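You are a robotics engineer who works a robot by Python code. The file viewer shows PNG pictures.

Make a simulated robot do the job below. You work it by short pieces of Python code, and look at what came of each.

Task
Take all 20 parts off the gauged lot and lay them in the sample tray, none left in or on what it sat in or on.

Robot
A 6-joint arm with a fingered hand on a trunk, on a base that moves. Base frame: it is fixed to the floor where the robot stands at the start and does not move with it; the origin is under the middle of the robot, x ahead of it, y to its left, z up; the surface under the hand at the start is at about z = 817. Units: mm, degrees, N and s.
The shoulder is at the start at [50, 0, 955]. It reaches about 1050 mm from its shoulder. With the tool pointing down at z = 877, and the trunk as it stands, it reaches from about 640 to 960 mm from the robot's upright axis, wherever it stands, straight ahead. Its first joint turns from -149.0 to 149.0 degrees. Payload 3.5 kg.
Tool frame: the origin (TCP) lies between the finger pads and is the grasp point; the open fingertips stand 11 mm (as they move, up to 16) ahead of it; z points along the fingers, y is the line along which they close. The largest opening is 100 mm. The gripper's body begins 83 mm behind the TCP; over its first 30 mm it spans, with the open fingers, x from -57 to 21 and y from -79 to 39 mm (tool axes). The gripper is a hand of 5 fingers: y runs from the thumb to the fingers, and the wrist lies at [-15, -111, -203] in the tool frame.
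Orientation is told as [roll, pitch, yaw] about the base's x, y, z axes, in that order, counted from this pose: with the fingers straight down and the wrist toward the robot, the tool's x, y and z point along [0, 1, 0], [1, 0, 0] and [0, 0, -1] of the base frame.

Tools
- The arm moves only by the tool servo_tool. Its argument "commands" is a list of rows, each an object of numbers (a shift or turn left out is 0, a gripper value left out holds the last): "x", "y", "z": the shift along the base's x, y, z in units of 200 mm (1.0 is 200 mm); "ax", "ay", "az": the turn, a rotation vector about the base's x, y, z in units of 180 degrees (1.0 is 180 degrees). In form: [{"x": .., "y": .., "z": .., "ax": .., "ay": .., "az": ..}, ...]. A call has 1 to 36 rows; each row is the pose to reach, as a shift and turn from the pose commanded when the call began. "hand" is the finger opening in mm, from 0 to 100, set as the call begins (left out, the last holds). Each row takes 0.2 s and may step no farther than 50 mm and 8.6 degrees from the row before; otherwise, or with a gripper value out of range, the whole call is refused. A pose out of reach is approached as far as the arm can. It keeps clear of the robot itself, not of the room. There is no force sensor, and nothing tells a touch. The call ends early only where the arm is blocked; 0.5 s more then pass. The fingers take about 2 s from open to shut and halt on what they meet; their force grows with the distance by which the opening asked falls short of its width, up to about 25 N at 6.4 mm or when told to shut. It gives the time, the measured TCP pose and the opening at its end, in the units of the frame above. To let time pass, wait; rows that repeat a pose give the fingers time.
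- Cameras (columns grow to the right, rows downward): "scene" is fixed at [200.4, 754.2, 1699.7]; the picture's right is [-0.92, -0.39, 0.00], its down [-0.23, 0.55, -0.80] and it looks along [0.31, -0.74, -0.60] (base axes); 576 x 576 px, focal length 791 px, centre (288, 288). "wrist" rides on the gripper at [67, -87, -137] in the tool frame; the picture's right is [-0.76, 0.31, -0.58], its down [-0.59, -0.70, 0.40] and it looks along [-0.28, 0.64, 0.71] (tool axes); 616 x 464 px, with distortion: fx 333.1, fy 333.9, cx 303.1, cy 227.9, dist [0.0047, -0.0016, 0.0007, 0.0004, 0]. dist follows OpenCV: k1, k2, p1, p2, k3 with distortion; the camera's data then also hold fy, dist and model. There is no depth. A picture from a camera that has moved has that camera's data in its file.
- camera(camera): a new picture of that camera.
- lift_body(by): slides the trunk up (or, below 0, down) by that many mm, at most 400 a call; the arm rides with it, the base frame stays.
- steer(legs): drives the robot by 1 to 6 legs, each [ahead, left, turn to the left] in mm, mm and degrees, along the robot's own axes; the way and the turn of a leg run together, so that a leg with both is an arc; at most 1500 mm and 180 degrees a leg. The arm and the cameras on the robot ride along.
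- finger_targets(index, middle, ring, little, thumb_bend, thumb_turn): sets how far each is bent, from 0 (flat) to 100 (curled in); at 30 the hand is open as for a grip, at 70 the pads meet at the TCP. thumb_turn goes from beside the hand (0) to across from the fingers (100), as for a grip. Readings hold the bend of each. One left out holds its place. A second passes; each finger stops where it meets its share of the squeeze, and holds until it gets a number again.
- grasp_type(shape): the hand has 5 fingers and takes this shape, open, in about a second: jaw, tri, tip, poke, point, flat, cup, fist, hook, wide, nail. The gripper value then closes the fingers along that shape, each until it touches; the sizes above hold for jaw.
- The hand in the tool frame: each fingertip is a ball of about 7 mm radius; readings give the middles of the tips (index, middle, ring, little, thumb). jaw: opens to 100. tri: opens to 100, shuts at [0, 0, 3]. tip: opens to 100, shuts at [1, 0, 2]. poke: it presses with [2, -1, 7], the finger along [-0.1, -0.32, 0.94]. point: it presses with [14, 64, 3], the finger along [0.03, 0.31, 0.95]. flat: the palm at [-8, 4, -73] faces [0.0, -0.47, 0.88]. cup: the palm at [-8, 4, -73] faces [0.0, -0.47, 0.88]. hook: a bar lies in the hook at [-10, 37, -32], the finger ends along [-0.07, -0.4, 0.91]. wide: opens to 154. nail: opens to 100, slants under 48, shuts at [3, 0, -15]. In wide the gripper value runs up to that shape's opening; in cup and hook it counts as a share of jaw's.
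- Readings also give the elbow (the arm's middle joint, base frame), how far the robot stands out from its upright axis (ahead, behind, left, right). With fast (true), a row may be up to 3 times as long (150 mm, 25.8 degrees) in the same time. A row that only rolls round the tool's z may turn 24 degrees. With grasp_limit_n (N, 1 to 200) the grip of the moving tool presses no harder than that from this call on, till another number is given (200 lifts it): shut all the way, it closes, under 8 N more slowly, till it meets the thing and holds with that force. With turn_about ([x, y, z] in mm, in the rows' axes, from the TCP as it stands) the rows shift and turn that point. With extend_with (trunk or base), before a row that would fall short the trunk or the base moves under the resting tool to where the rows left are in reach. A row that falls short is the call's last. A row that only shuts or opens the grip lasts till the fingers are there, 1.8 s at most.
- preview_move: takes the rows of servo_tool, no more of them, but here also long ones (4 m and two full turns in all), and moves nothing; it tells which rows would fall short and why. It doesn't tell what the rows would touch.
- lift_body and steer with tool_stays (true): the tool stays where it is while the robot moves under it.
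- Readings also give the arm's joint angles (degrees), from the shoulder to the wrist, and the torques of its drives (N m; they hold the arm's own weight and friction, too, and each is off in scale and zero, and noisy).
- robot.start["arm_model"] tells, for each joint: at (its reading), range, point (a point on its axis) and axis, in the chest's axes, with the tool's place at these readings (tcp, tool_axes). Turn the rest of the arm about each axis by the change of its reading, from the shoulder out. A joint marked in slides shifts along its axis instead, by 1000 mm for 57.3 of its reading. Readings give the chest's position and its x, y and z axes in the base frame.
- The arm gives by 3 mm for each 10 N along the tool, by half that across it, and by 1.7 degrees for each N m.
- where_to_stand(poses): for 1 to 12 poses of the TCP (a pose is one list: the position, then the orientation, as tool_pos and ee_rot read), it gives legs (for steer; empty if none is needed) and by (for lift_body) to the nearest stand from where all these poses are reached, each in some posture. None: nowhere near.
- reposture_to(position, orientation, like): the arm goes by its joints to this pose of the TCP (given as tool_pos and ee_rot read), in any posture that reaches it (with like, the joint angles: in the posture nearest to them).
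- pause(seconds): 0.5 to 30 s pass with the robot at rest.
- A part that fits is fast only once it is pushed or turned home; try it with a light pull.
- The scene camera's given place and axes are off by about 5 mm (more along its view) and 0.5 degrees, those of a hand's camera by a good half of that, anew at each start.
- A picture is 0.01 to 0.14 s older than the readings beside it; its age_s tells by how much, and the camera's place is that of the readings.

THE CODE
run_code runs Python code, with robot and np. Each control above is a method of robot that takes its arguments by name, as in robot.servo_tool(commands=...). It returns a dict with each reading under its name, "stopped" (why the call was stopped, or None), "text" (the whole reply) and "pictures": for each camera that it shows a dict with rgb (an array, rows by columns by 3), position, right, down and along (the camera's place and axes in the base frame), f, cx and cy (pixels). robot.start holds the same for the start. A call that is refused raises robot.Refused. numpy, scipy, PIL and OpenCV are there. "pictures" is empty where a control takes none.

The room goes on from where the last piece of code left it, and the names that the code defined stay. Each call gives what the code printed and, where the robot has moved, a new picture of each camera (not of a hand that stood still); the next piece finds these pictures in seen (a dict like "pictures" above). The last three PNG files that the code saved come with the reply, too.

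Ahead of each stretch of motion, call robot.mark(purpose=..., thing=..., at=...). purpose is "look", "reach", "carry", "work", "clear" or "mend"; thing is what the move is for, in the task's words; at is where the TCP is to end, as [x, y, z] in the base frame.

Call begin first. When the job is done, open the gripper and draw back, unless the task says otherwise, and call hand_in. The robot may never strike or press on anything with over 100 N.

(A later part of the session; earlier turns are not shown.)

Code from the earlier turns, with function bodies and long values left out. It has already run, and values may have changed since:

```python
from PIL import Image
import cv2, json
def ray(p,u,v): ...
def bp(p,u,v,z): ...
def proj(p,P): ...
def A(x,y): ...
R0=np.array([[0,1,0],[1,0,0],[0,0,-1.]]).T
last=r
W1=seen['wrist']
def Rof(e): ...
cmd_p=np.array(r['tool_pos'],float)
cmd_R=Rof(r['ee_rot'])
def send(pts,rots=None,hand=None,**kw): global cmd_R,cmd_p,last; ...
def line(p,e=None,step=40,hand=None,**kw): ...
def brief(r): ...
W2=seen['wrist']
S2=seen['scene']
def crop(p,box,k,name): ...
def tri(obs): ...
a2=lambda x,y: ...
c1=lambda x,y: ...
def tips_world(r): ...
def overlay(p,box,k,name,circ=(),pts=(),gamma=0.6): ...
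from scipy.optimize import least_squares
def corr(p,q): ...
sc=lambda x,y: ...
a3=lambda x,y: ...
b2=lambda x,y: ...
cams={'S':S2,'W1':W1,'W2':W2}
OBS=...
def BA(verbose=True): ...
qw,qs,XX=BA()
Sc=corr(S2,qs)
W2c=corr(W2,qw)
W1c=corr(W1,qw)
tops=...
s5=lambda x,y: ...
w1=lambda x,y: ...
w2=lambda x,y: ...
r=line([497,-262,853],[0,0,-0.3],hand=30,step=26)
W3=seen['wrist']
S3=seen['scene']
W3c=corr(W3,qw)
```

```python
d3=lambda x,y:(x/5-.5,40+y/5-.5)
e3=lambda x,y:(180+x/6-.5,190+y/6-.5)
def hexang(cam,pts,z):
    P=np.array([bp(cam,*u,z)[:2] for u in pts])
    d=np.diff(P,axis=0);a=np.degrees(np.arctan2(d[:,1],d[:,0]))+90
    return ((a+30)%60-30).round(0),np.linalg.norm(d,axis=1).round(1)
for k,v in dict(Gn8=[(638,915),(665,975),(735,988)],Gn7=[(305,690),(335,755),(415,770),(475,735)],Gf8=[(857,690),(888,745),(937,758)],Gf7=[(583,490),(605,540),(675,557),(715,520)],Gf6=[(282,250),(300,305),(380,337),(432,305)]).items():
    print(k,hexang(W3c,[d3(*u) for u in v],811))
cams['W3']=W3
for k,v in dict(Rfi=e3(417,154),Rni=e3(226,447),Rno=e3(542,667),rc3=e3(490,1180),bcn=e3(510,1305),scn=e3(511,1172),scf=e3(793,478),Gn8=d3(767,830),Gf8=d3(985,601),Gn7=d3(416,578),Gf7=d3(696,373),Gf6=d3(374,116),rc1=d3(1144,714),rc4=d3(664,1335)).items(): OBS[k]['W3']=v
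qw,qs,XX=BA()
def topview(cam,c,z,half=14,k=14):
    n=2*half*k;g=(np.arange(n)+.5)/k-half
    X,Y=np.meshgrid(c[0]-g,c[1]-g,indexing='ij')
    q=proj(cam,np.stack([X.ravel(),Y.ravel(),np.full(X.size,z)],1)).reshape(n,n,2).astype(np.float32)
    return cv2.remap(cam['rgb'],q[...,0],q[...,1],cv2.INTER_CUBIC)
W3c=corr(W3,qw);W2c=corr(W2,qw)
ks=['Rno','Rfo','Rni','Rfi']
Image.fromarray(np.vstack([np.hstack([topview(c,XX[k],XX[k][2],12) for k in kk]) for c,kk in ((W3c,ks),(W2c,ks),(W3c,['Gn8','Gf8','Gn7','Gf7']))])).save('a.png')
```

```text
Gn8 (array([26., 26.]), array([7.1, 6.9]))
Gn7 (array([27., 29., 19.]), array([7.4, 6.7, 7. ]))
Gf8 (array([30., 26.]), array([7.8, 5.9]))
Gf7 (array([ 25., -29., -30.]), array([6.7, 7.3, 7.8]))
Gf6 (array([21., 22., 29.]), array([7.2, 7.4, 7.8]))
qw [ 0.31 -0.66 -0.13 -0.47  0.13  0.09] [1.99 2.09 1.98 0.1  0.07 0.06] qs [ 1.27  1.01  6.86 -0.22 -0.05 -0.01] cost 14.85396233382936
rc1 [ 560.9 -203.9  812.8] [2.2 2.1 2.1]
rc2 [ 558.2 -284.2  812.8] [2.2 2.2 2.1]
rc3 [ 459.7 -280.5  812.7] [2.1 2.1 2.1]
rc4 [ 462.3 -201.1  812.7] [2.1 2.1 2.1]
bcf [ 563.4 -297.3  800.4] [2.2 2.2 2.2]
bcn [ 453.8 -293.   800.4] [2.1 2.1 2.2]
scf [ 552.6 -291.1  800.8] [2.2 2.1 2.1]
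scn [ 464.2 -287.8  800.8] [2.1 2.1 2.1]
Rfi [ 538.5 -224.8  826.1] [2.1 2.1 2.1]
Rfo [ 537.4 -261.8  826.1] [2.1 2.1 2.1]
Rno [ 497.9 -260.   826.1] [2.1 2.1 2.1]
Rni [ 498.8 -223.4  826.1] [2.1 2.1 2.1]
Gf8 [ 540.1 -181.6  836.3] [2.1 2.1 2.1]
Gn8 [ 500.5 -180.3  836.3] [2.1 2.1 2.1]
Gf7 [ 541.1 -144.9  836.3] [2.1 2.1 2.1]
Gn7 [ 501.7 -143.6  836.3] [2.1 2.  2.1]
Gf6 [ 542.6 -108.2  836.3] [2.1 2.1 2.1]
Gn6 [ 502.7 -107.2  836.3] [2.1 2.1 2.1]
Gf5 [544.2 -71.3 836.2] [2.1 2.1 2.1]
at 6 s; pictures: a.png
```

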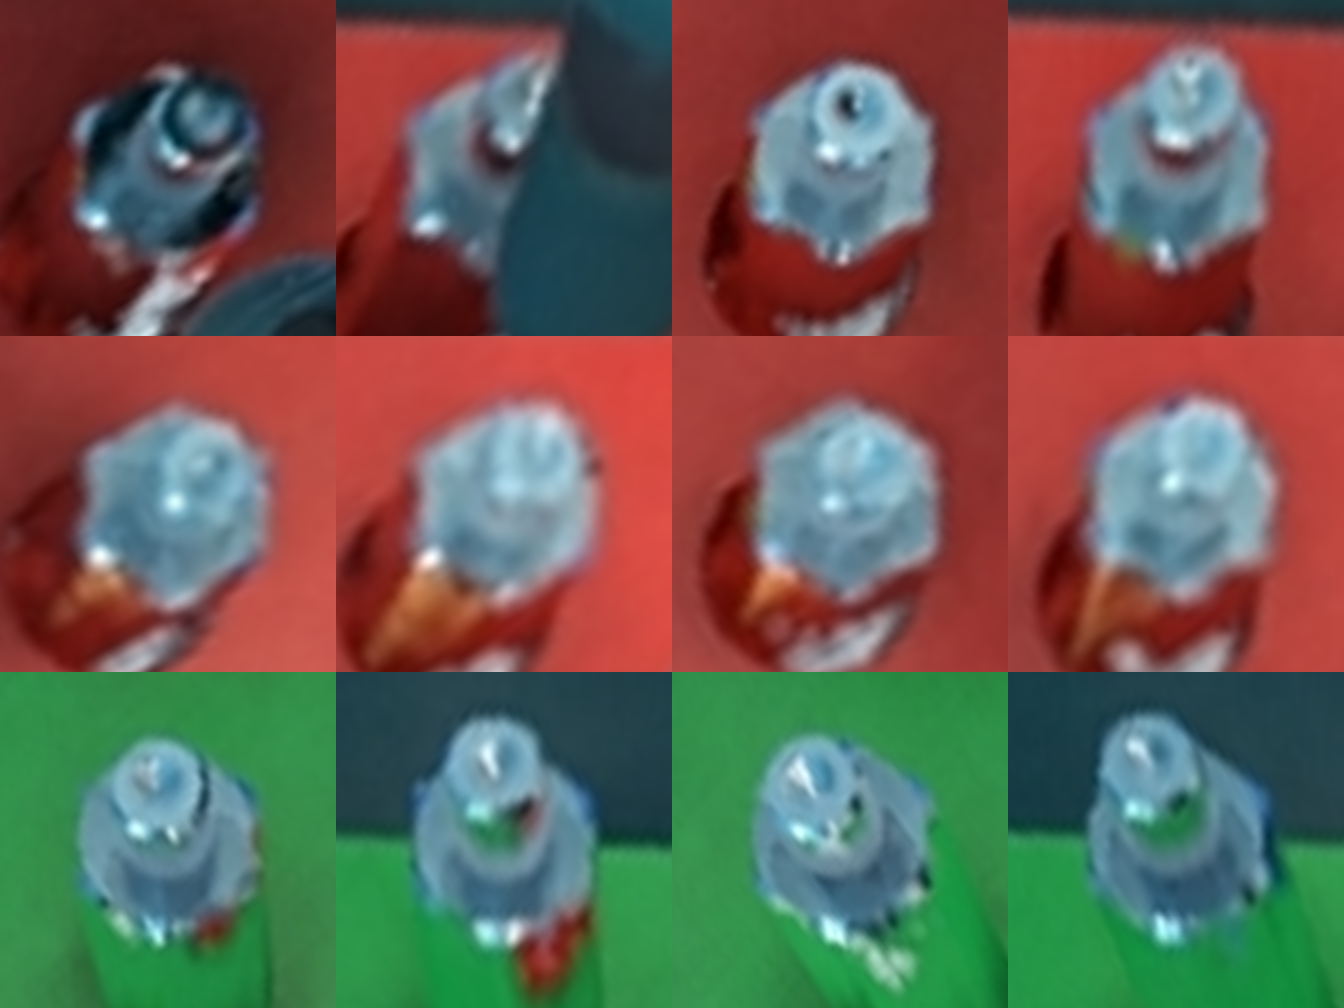

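```python
def prev(pts,yaw):
    a=(Rof([0,0,yaw])*cmd_R.inv()).as_rotvec(degrees=True)/180
    rows=[dict(zip('xyz',map(float,(np.array(p)-cmd_p)/200)),ax=float(a[0]),ay=float(a[1]),az=float(a[2])) for p in pts]
    print(yaw,robot.preview_move(commands=rows)['text'])
for yaw in (28,-32):
    prev([[498,-260,828],[498,-260,875],[710,-230,875],[710,-230,825],[503,-30,880],[505,5,832],[509,77,832],[509,77,880],[720,60,825]],yaw)
```

```text
28 every row is in reach
fingertips at the last pose, as now bent (base frame): [[740.0, 71.0, 821.0], [715.0, 47.0, 857.0], [717.0, 31.0, 866.0], [722.0, 24.0, 874.0], [701.0, 50.0, 822.0]]
-32 every row is in reach
fingertips at the last pose, as now bent (base frame): [[740.0, 49.0, 821.0], [706.0, 59.0, 857.0], [694.0, 49.0, 866.0], [690.0, 41.0, 874.0], [702.0, 73.0, 822.0]]
at 6 s; pictures: scene, wrist
```

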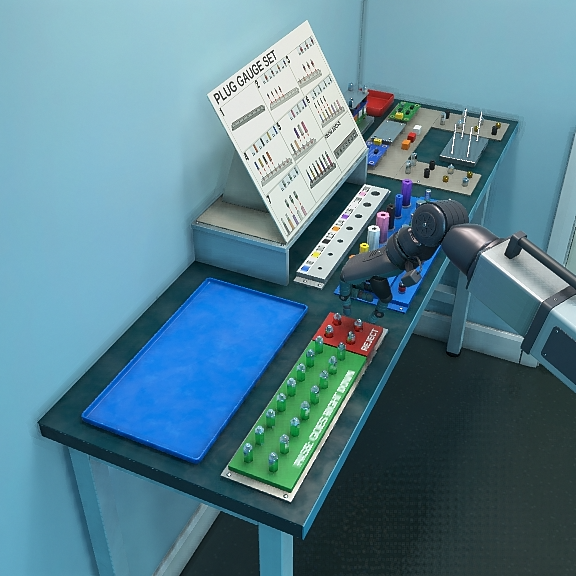

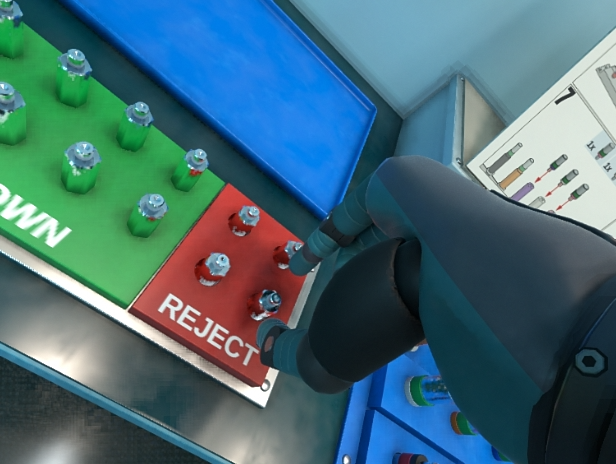

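```python
robot.mark(purpose="reach",thing="first part on the red field of the gauged lot",at=[499.4,-259.5,829])
r=line([498.4,-261,839],[0,0,27.8],hand=27);brief(r)
```

```text
t 7.6 pos [498.8, -260.8, 839.0] rot [-0.2, 0.3, 27.8] gap 28.0 tips [0.3, 19.7, 4.1] [-1.1, -22.2, 2.8] stopped None
at 8 s; pictures: scene, wrist
```

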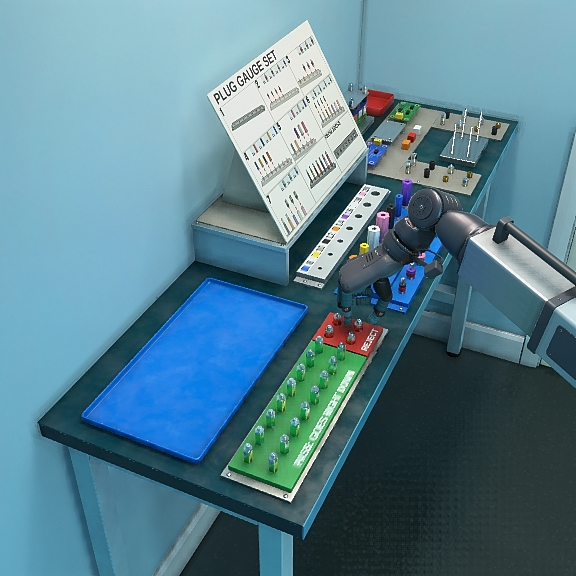

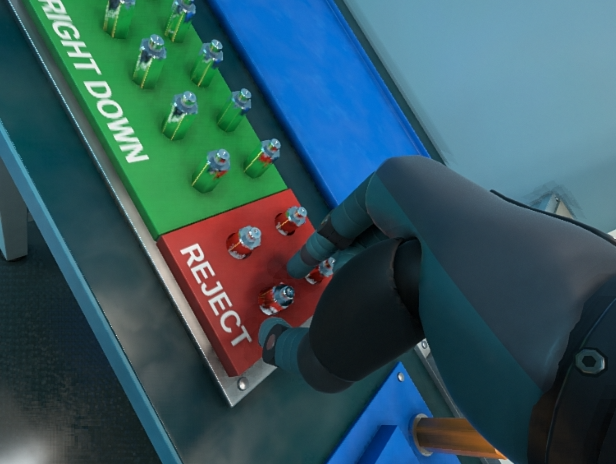

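```python
W4=seen['wrist'];S4=seen['scene'];print({a:b for a,b in W4.items() if a!='rgb'});print(last['text'])
W4c=corr(W4,qw)
overlay(W4c,(180,190,370,410),6,'a.png',[(P,7) for P in tips_world(last)],list(XX.values()),gamma=.8)
overlay(W4c,(0,0,300,300),4,'b.png',[],list(XX.values()),gamma=.8)
overlay(corr(S4,qs),(315,265,405,350),12,'c.png',[(P,7) for P in tips_world(last)],list(XX.values()))
```

```text
{'position': array([ 388.7, -242.8,  976.3]), 'right': array([ 0.6241, -0.525 ,  0.5785]), 'down': array([-0.3489, -0.8499, -0.3948]), 'along': array([ 0.6991,  0.0446, -0.7137]), 'f': 333.1, 'cx': 303.1, 'cy': 227.9, 'fy': 333.9, 'dist': array([ 0.0047, -0.0016,  0.0007,  0.0004,  0.    ]), 'model': 'radial', 'age_s': 0.029}
t: 7.6
tool_pos: [498.8, -260.8, 839.0]
ee_rot: [-0.2, 0.3, 27.8]
finger_gap: 28.0
shape: tip
bend: [58.0, 91.0, 94.0, 96.0, 59.0, 100.0]
fingertips: [[0.3, 19.7, 4.1], [-8.6, -11.7, -32.4], [-23.7, -16.2, -40.6], [-33.0, -15.6, -48.8], [-1.1, -22.2, 2.8]]
joint angles: [32.3, 98.1, 0.0, 8.0, 31.8, -79.2, -60.6]
joint torques: [-0.69, 17.47, 0.24, 4.39, 0.69, 0.33, -0.12]
elbow: [323.2, -274.4, 1029.5]
joints allow a turn about the tool's z of: [160.0, -10.0]
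trunk travel left (down, up): [-450.0, 260.0]
robot x, y, heading: [-163.9, 0.1, 0.2]
stands out: [710.0, 331.0, 310.0, 388.0]
chest position: [-161.9, 0.5, 955.1]
chest axes: [[1.0, 0.0049, 0.0007], [-0.0049, 1.0, 0.0], [-0.0007, 0.0, 1.0]]
at 8 s; pictures: a.png, b.png, c.png
```

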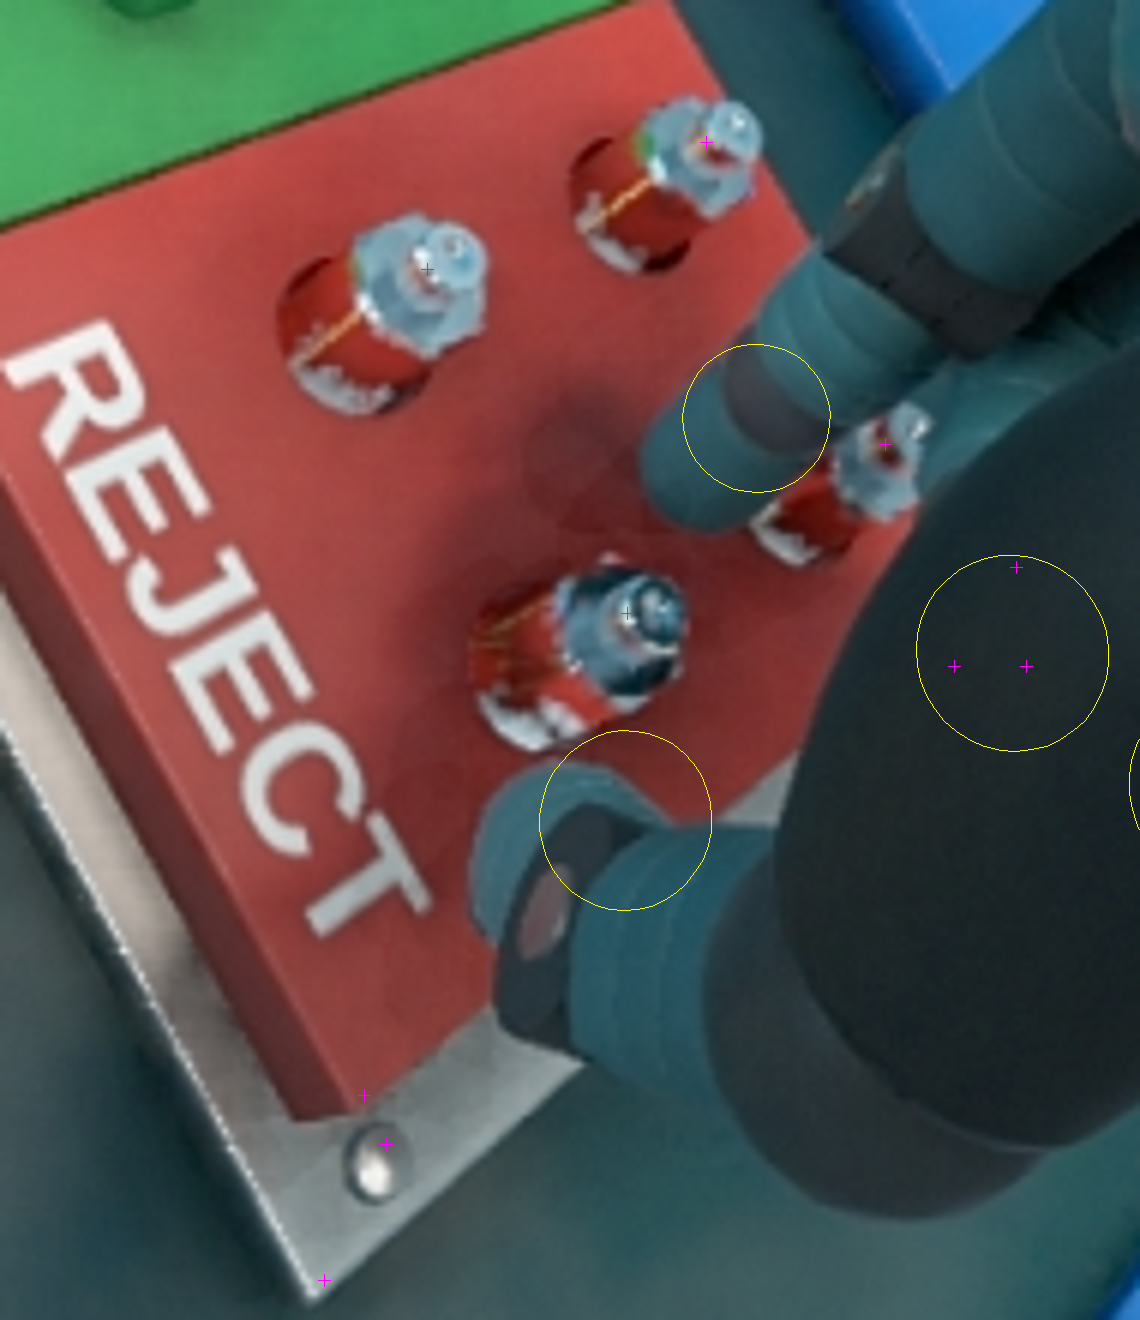

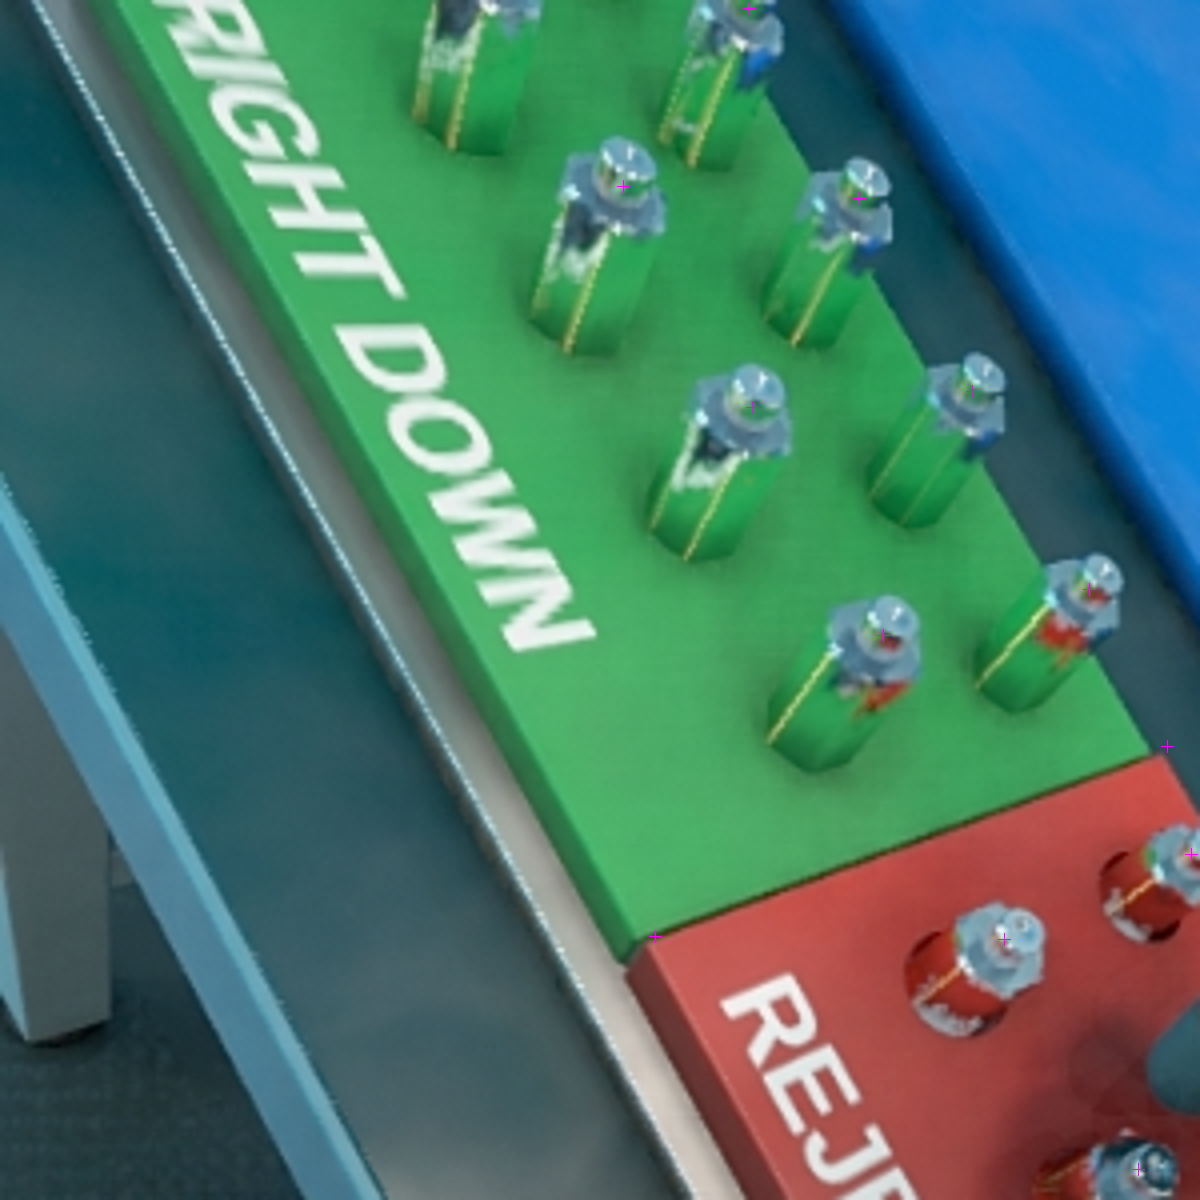

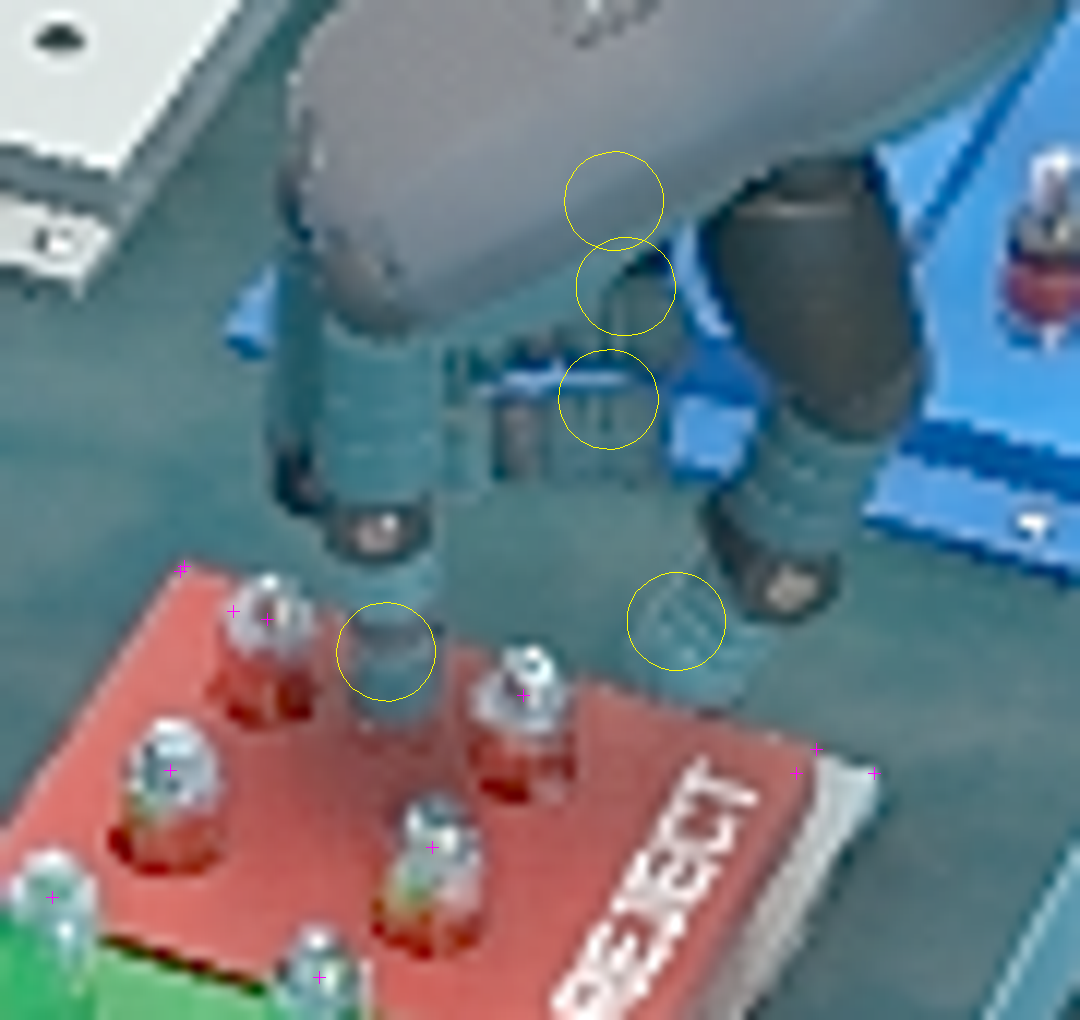

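```python
f4=lambda x,y:(x/4-.5,y/4-.5)
s12=lambda x,y:(315+x/12,265+y/12)
cams['W4']=W4
for k,v in dict(Rfi=e3(699,158),Rni=e3(420,286),Rno=e3(621,630),rc3=e3(352,1113),bcn=e3(313,1300),scn=e3(377,1162),Gn8=f4(875,648),Gf8=f4(1083,601),Gn7=f4(744,417),Gf7=f4(966,398),Gf6=f4(850,208),Gn6=f4(614,194),rc1=f4(1163,756),rc4=f4(648,945)).items(): OBS[k]['W4']=v
r3=dict(tool_pos=[498.4,-259.9,851.4],ee_rot=[0.1,-0.1,-0.2],fingertips=[[0.4,22.4,3.4],0,0,0,[0.1,-22.9,3.3]])
r4=dict(last)
FT=[(r3,'W3',4,e3(553,862)),(r3,'W3',0,e3(714,455)),(r4,'W4',4,e3(562,853)),(r4,'W4',0,e3(703,470)),
    (r3,'S',4,s12(695,645)),(r3,'S',0,s12(383,565)),(r4,'S',4,s12(695,650)),(r4,'S',0,s12(397,690))]
def BA2(verbose=True):
    keys=list(OBS);wv=[c for c in cams if c!='S']
    X0=np.array([tri([(cams[c],uv) for c,uv in OBS[k].items()])[0] for k in keys])
    n0=18+6*len(wv)
    def res(x):
        qw,qs,di,dt=x[:6],x[6:12],x[12:15],x[15:18];pv=x[18:n0].reshape(-1,6);X=x[n0:].reshape(-1,3)
        cc={c:corr(cams[c],qw+pv[i]) for i,c in enumerate(wv)};cc['S']=corr(cams['S'],qs)
        out=[qw[:3]/2.5,qw[3:]/.3,qs[:3]/[4,4,8],qs[3:]/.4,(di-[0,-1,2])/[.5,1.5,2],(dt-[0,0,1])/[.7,1.5,2],(pv/[.4,.4,.4,.1,.1,.1]).ravel()]
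        for k,P in zip(keys,X):
            for c,uv in OBS[k].items(): out.append((proj(cc[c],P)[0]-uv)/0.5)
        for r,c,i,uv in FT:
            P=np.array(r['tool_pos'])+Rof(r['ee_rot']).as_matrix()@R0@(np.array(r['fingertips'][i])+(di if i==0 else dt))
            out.append((proj(cc[c],P)[0]-uv)/(1.5 if c!='S' else .8))
        zs=dict(zip(keys,X[:,2]))
        for grp in ('rc','bc','sc','R','G'):
            z=np.array([v for k,v in zs.items() if k.startswith(grp)])
            if len(z)>1: out.append((z-z.mean())/0.3)
        return np.concatenate(out)
    sol=least_squares(res,np.r_[np.zeros(n0),X0.ravel()],loss='soft_l1')
    C=np.linalg.inv(sol.jac.T@sol.jac);sd=np.sqrt(np.diag(C))
    X=dict(zip(keys,sol.x[n0:].reshape(-1,3)))
    print('qw',sol.x[:6].round(2),sd[:6].round(2),'qs',sol.x[6:12].round(2),'di,dt',sol.x[12:18].round(1),'cost',sol.cost)
    print(sol.x[18:n0].reshape(-1,6).round(2))
    for i,k in enumerate(keys): print(k,X[k].round(1),sd[n0+3*i:n0+3+3*i].round(1))
    return sol.x[:6],sol.x[6:12],X
qw,qs,XX=BA2()
```

```text
qw [ 2.33 -2.88 -1.73 -0.4   0.24 -0.05] [1.22 1.36 1.68 0.22 0.16 0.17] qs [ 0.7   1.15  0.84 -0.12 -0.11 -0.09] di,dt [-0.4 -0.8  2.9  0.2 -0.3  1.7] cost 22.773387562779742
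[[ 0.    0.04  0.07 -0.05  0.03  0.  ]
 [-0.2  -0.03 -0.12  0.01 -0.07 -0.01]
 [-0.14  0.14 -0.22 -0.03 -0.02 -0.02]
 [ 0.73 -0.21  0.24  0.04  0.1   0.01]]
rc1 [ 563.2 -204.   814.6] [1.1 0.9 1.8]
rc2 [ 560.5 -284.5  814.6] [1.1 0.9 1.8]
rc3 [ 461.3 -281.1  814.5] [1.  0.8 1.8]
rc4 [ 463.8 -201.1  814.6] [1.  0.9 1.8]
bcf [ 565.8 -297.7  802.1] [1.2 1.  1.9]
bcn [ 455.5 -293.8  802.1] [1.  0.9 1.9]
scf [ 554.9 -291.7  802.8] [1.2 0.9 1.9]
scn [ 465.9 -288.5  802.8] [1.  0.9 1.9]
Rfi [ 540.7 -225.   827.9] [1.  0.8 1.8]
Rfo [ 539.6 -262.1  827.9] [1.1 0.9 1.8]
Rno [ 499.8 -260.5  827.9] [1.  0.8 1.8]
Rni [ 500.7 -223.7  827.9] [1.  0.8 1.8]
Gf8 [ 542.1 -181.4  838.2] [1.  0.9 1.8]
Gn8 [ 502.2 -180.1  838.1] [1.  0.9 1.8]
Gf7 [ 543.  -144.3  838.4] [1.1 0.9 1.8]
Gn7 [ 503.3 -143.1  838.2] [1.  0.9 1.8]
Gf6 [ 544.3 -107.4  838.2] [1.1 1.  1.8]
Gn6 [ 504.1 -106.4  838.3] [1.1 1.  1.8]
Gf5 [545.8 -70.4 838.2] [1.2 1.1 1.8]
at 8 s; pictures: none, as the robot has not moved
```

```python
r=line([499.5,-260.9,829.5],step=6);brief(r)
r=send([cmd_p],hand=0,grasp_limit_n=10);print(r['text'])
```

```text
t 8.5 pos [500.1, -261.7, 831.5] rot [-0.1, 0.1, 27.7] gap 27.9 tips [0.3, 19.7, 4.1] [-1.1, -22.2, 2.8] stopped None
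t: 10.8
tool_pos: [499.7, -261.8, 831.1]
ee_rot: [-0.1, 0.1, 27.6]
finger_gap: 17.5
shape: tip
bend: [65.0, 93.0, 95.0, 97.0, 66.0, 100.0]
fingertips: [[1.7, 14.0, 3.0], [-8.9, -12.7, -35.3], [-23.0, -16.6, -43.6], [-33.3, -16.5, -51.5], [0.3, -9.5, 2.2]]
joint angles: [32.3, 97.2, 0.0, 7.9, 31.9, -78.3, -61.0]
joint torques: [-1.45, 17.33, 0.42, 4.19, 0.86, 0.48, -0.09]
elbow: [324.2, -273.6, 1020.6]
joints allow a turn about the tool's z of: [160.0, -10.0]
trunk travel left (down, up): [-450.0, 260.0]
robot x, y, heading: [-163.9, 0.1, 0.2]
stands out: [711.0, 331.0, 310.0, 388.0]
chest position: [-162.0, 0.4, 955.1]
chest axes: [[1.0, 0.0049, 0.0008], [-0.0049, 1.0, 0.0001], [-0.0008, -0.0001, 1.0]]
at 11 s; pictures: scene, wrist
```

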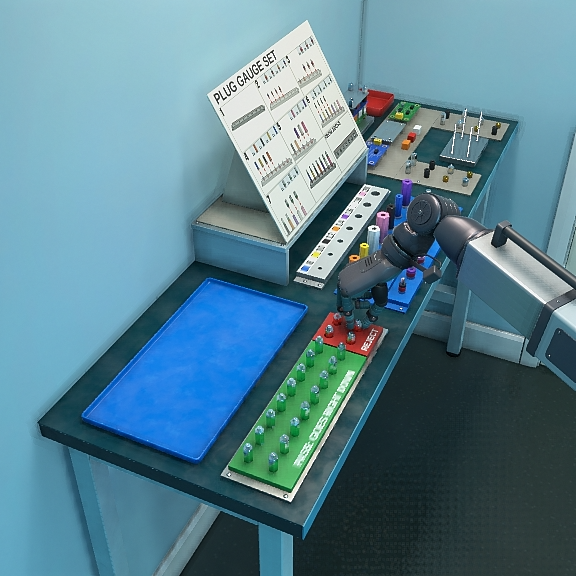

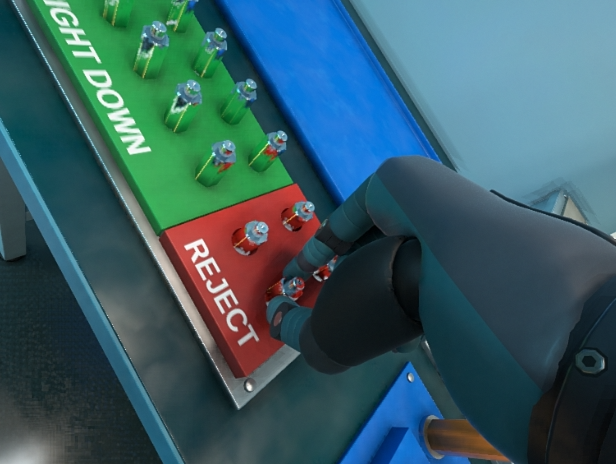

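```python
W5=seen['wrist'];S5=seen['scene']
overlay(corr(W5,qw),(240,230,340,350),10,'a.png',[(P,7) for P in tips_world(last)[[0,4]]],list(XX.values()),gamma=.7)
overlay(corr(S5,qs),(330,290,390,345),18,'c.png',[(P,7) for P in tips_world(last)[[0,4]]],list(XX.values()))
r=robot.camera(camera='wrist');print(r['text'])
```

```text
taken
at 11 s; pictures: a.png, c.png
```

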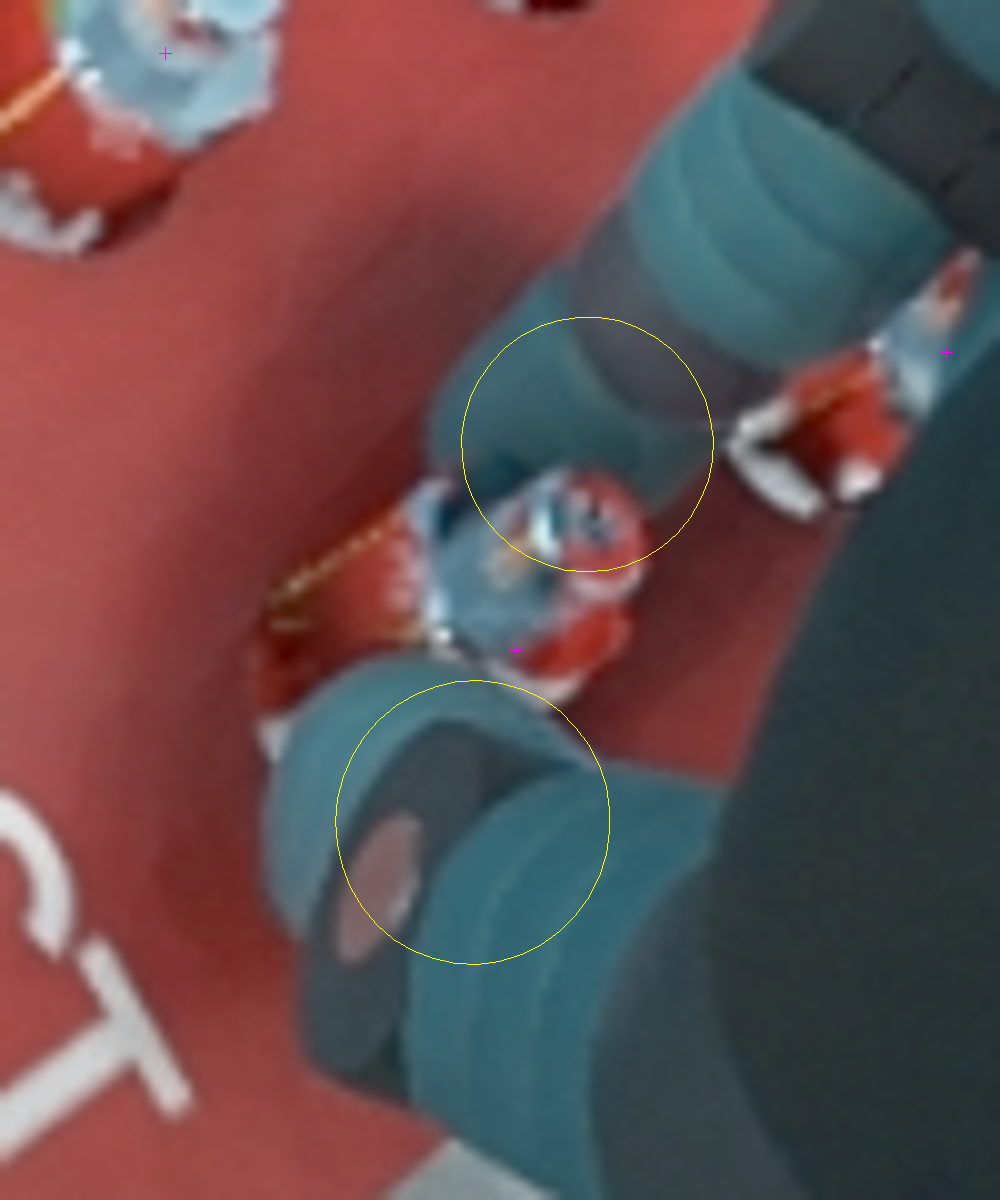

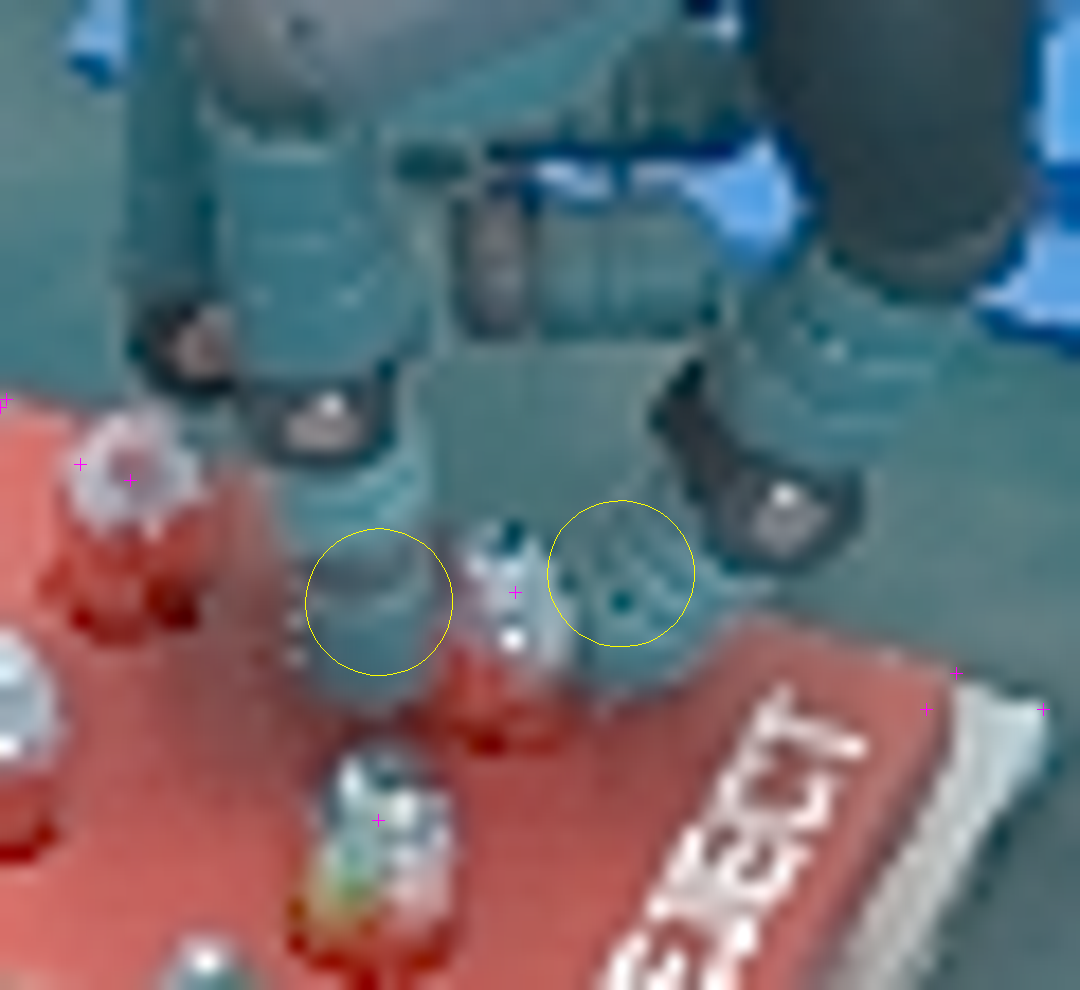

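```python
robot.mark(purpose="carry",thing="first part to the sample tray",at=[710,-230,828])
r=line(cmd_p+[0,0,10],step=5);brief(r);print(r['joint torques'])
W6=robot.camera(camera='wrist')['pictures']['wrist'];S6=robot.camera(camera='scene')['pictures']['scene']
overlay(corr(W6,qw),(240,230,340,350),10,'a.png',[(P,7) for P in tips_world(last)[[0,4]]],list(XX.values()),gamma=.7)
overlay(corr(S6,qs),(330,290,390,345),18,'c.png',[(P,7) for P in tips_world(last)[[0,4]]],list(XX.values()))
```

```text
t 11.7 pos [499.8, -261.0, 840.0] rot [-0.1, 0.1, 27.7] gap 7.7 tips [1.1, 12.4, 2.9] [-0.1, -9.9, 2.9] stopped None
[-1.05, 18.18, 0.51, 4.11, 0.82, 0.2, 0.02]
at 12 s; pictures: scene, wrist, a.png, c.png
```

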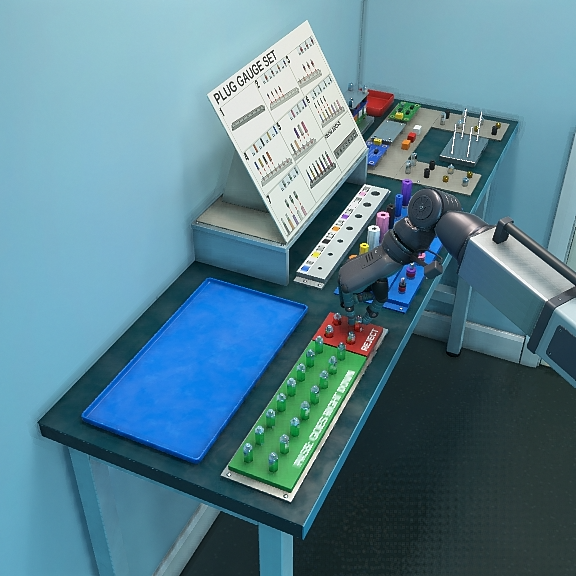

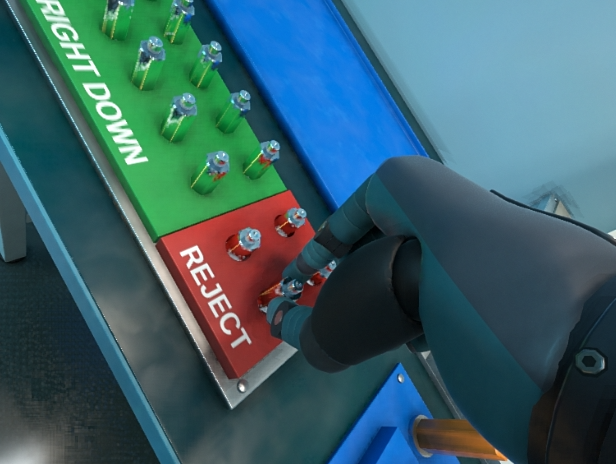

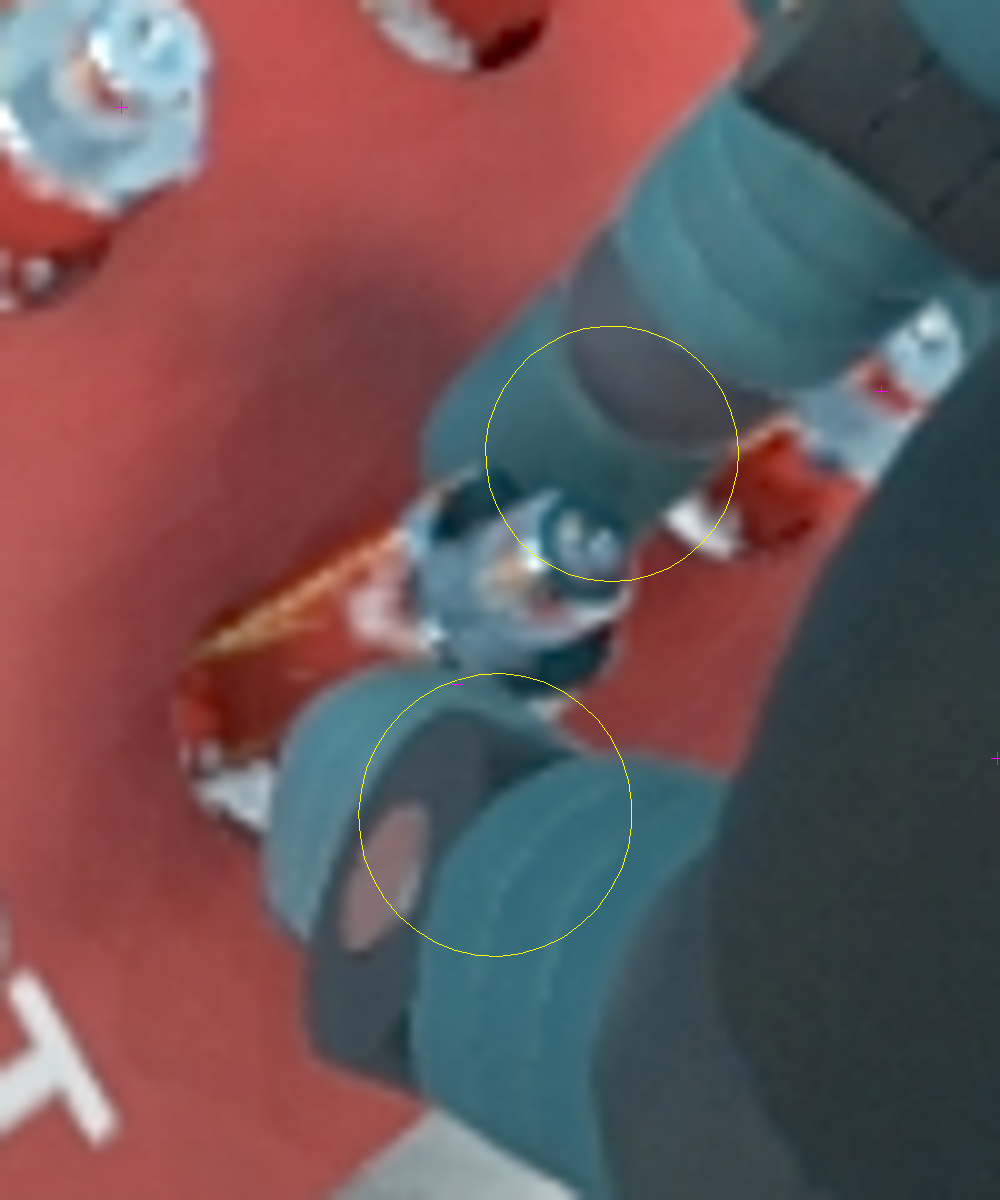

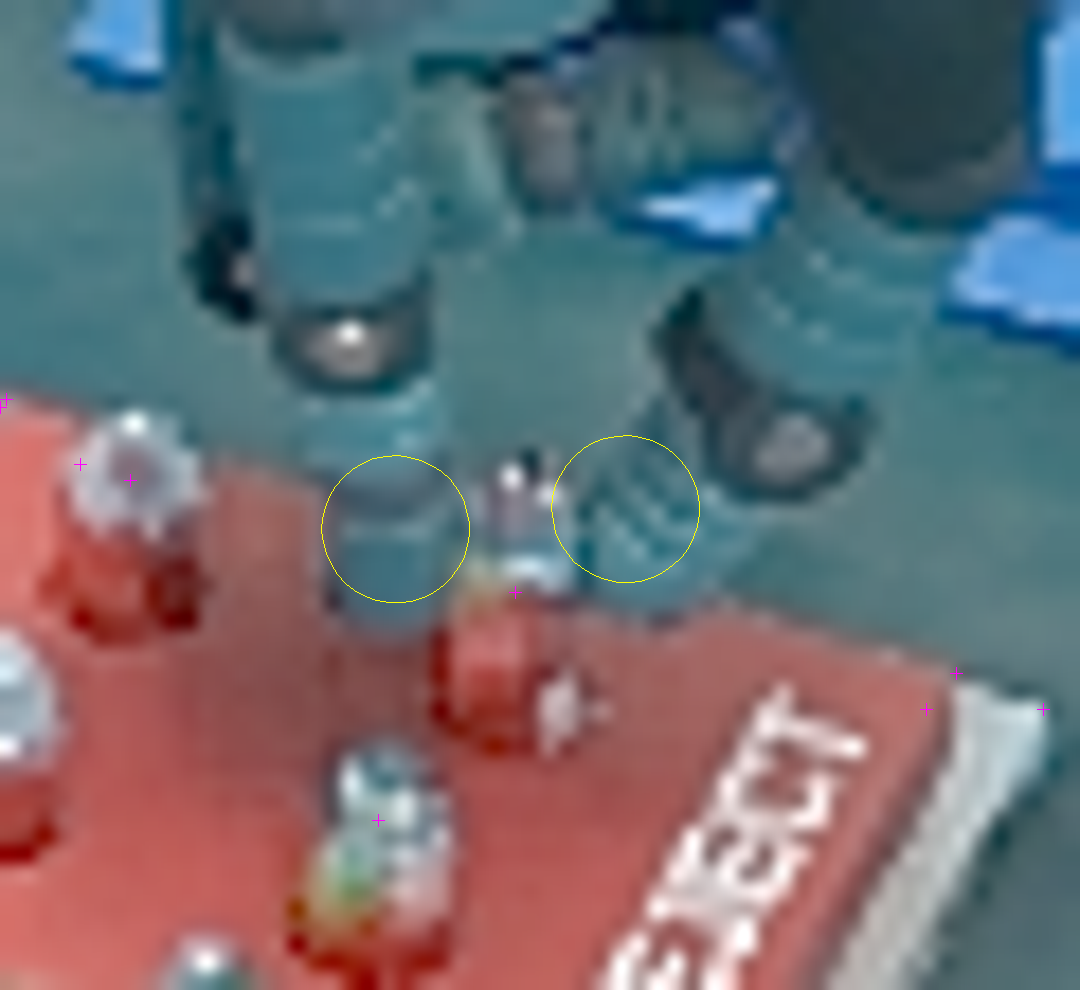

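```python
def arc(p0,p1,zc,z_up,z_dn,up_step=13,step=45,dn=(14,8)):
    """rows: straight up from p0 to z_up, arched across at zc, straight down from z_dn to p1"""
    p0=np.array(p0,float);p1=np.array(p1,float);pts=[]
    n=int(np.ceil((z_up-p0[2])/up_step))
    for i in range(1,n+1): pts.append(np.r_[p0[:2],p0[2]+(z_up-p0[2])*i/n])
    L=np.linalg.norm(p1[:2]-p0[:2]);m=max(3,int(np.ceil(L*1.5/step)))
    for i in range(1,m+1):
        t=i/m;u=t*t*(3-2*t)
        base=z_up+(z_dn-z_up)*t
        z=base+(zc-(z_up+z_dn)/2)*np.sin(np.pi*t)
        pts.append(np.r_[p0[:2]+(p1[:2]-p0[:2])*u,z])
    h=z_dn-p1[2]
    if h>0:
        k=int(np.ceil(h/10))
        for i in range(1,k+1): pts.append(np.r_[p1[:2],z_dn-h*np.sin(np.pi/2*i/k)])
    return pts
pts=arc(cmd_p,[710,-228,831],875,868,850);print(np.round(pts,1))
r=send(pts);brief(r);print(r['joint torques'])
def look(tag='',box=(220,210,360,370),k=7):
    global Wl,Sl
    Wl=robot.camera(camera='wrist')['pictures']['wrist'];Sl=robot.camera(camera='scene')['pictures']['scene']
    overlay(corr(Wl,qw),box,k,'a.png',[],[],gamma=.7)
    u,v=proj(corr(Sl,qs),np.array(last['tool_pos']))[0].astype(int)
    overlay(corr(Sl,qs),(u-35,v-25,u+35,v+35),14,'c.png',[],[],gamma=.7)
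look()
```

```text
[[ 499.5 -260.9  849. ]
 [ 499.5 -260.9  858.5]
 [ 499.5 -260.9  868. ]
 [ 508.5 -259.5  871.9]
 [ 532.4 -255.8  874.8]
 [ 566.1 -250.5  876. ]
 [ 604.8 -244.4  875. ]
 [ 643.4 -238.4  871.5]
 [ 677.1 -233.1  865.8]
 [ 701.  -229.4  858.4]
 [ 710.  -228.   850. ]
 [ 710.  -228.   836.6]
 [ 710.  -228.   831. ]]
t 14.8 pos [710.9, -225.8, 831.4] rot [-0.1, 0.1, 27.7] gap 8.0 tips [1.1, 12.4, 2.9] [-0.1, -9.9, 2.9] stopped None
[-1.64, 23.25, 0.2, 3.06, 0.6, 0.42, 0.01]
at 15 s; pictures: scene, wrist, a.png, c.png
```

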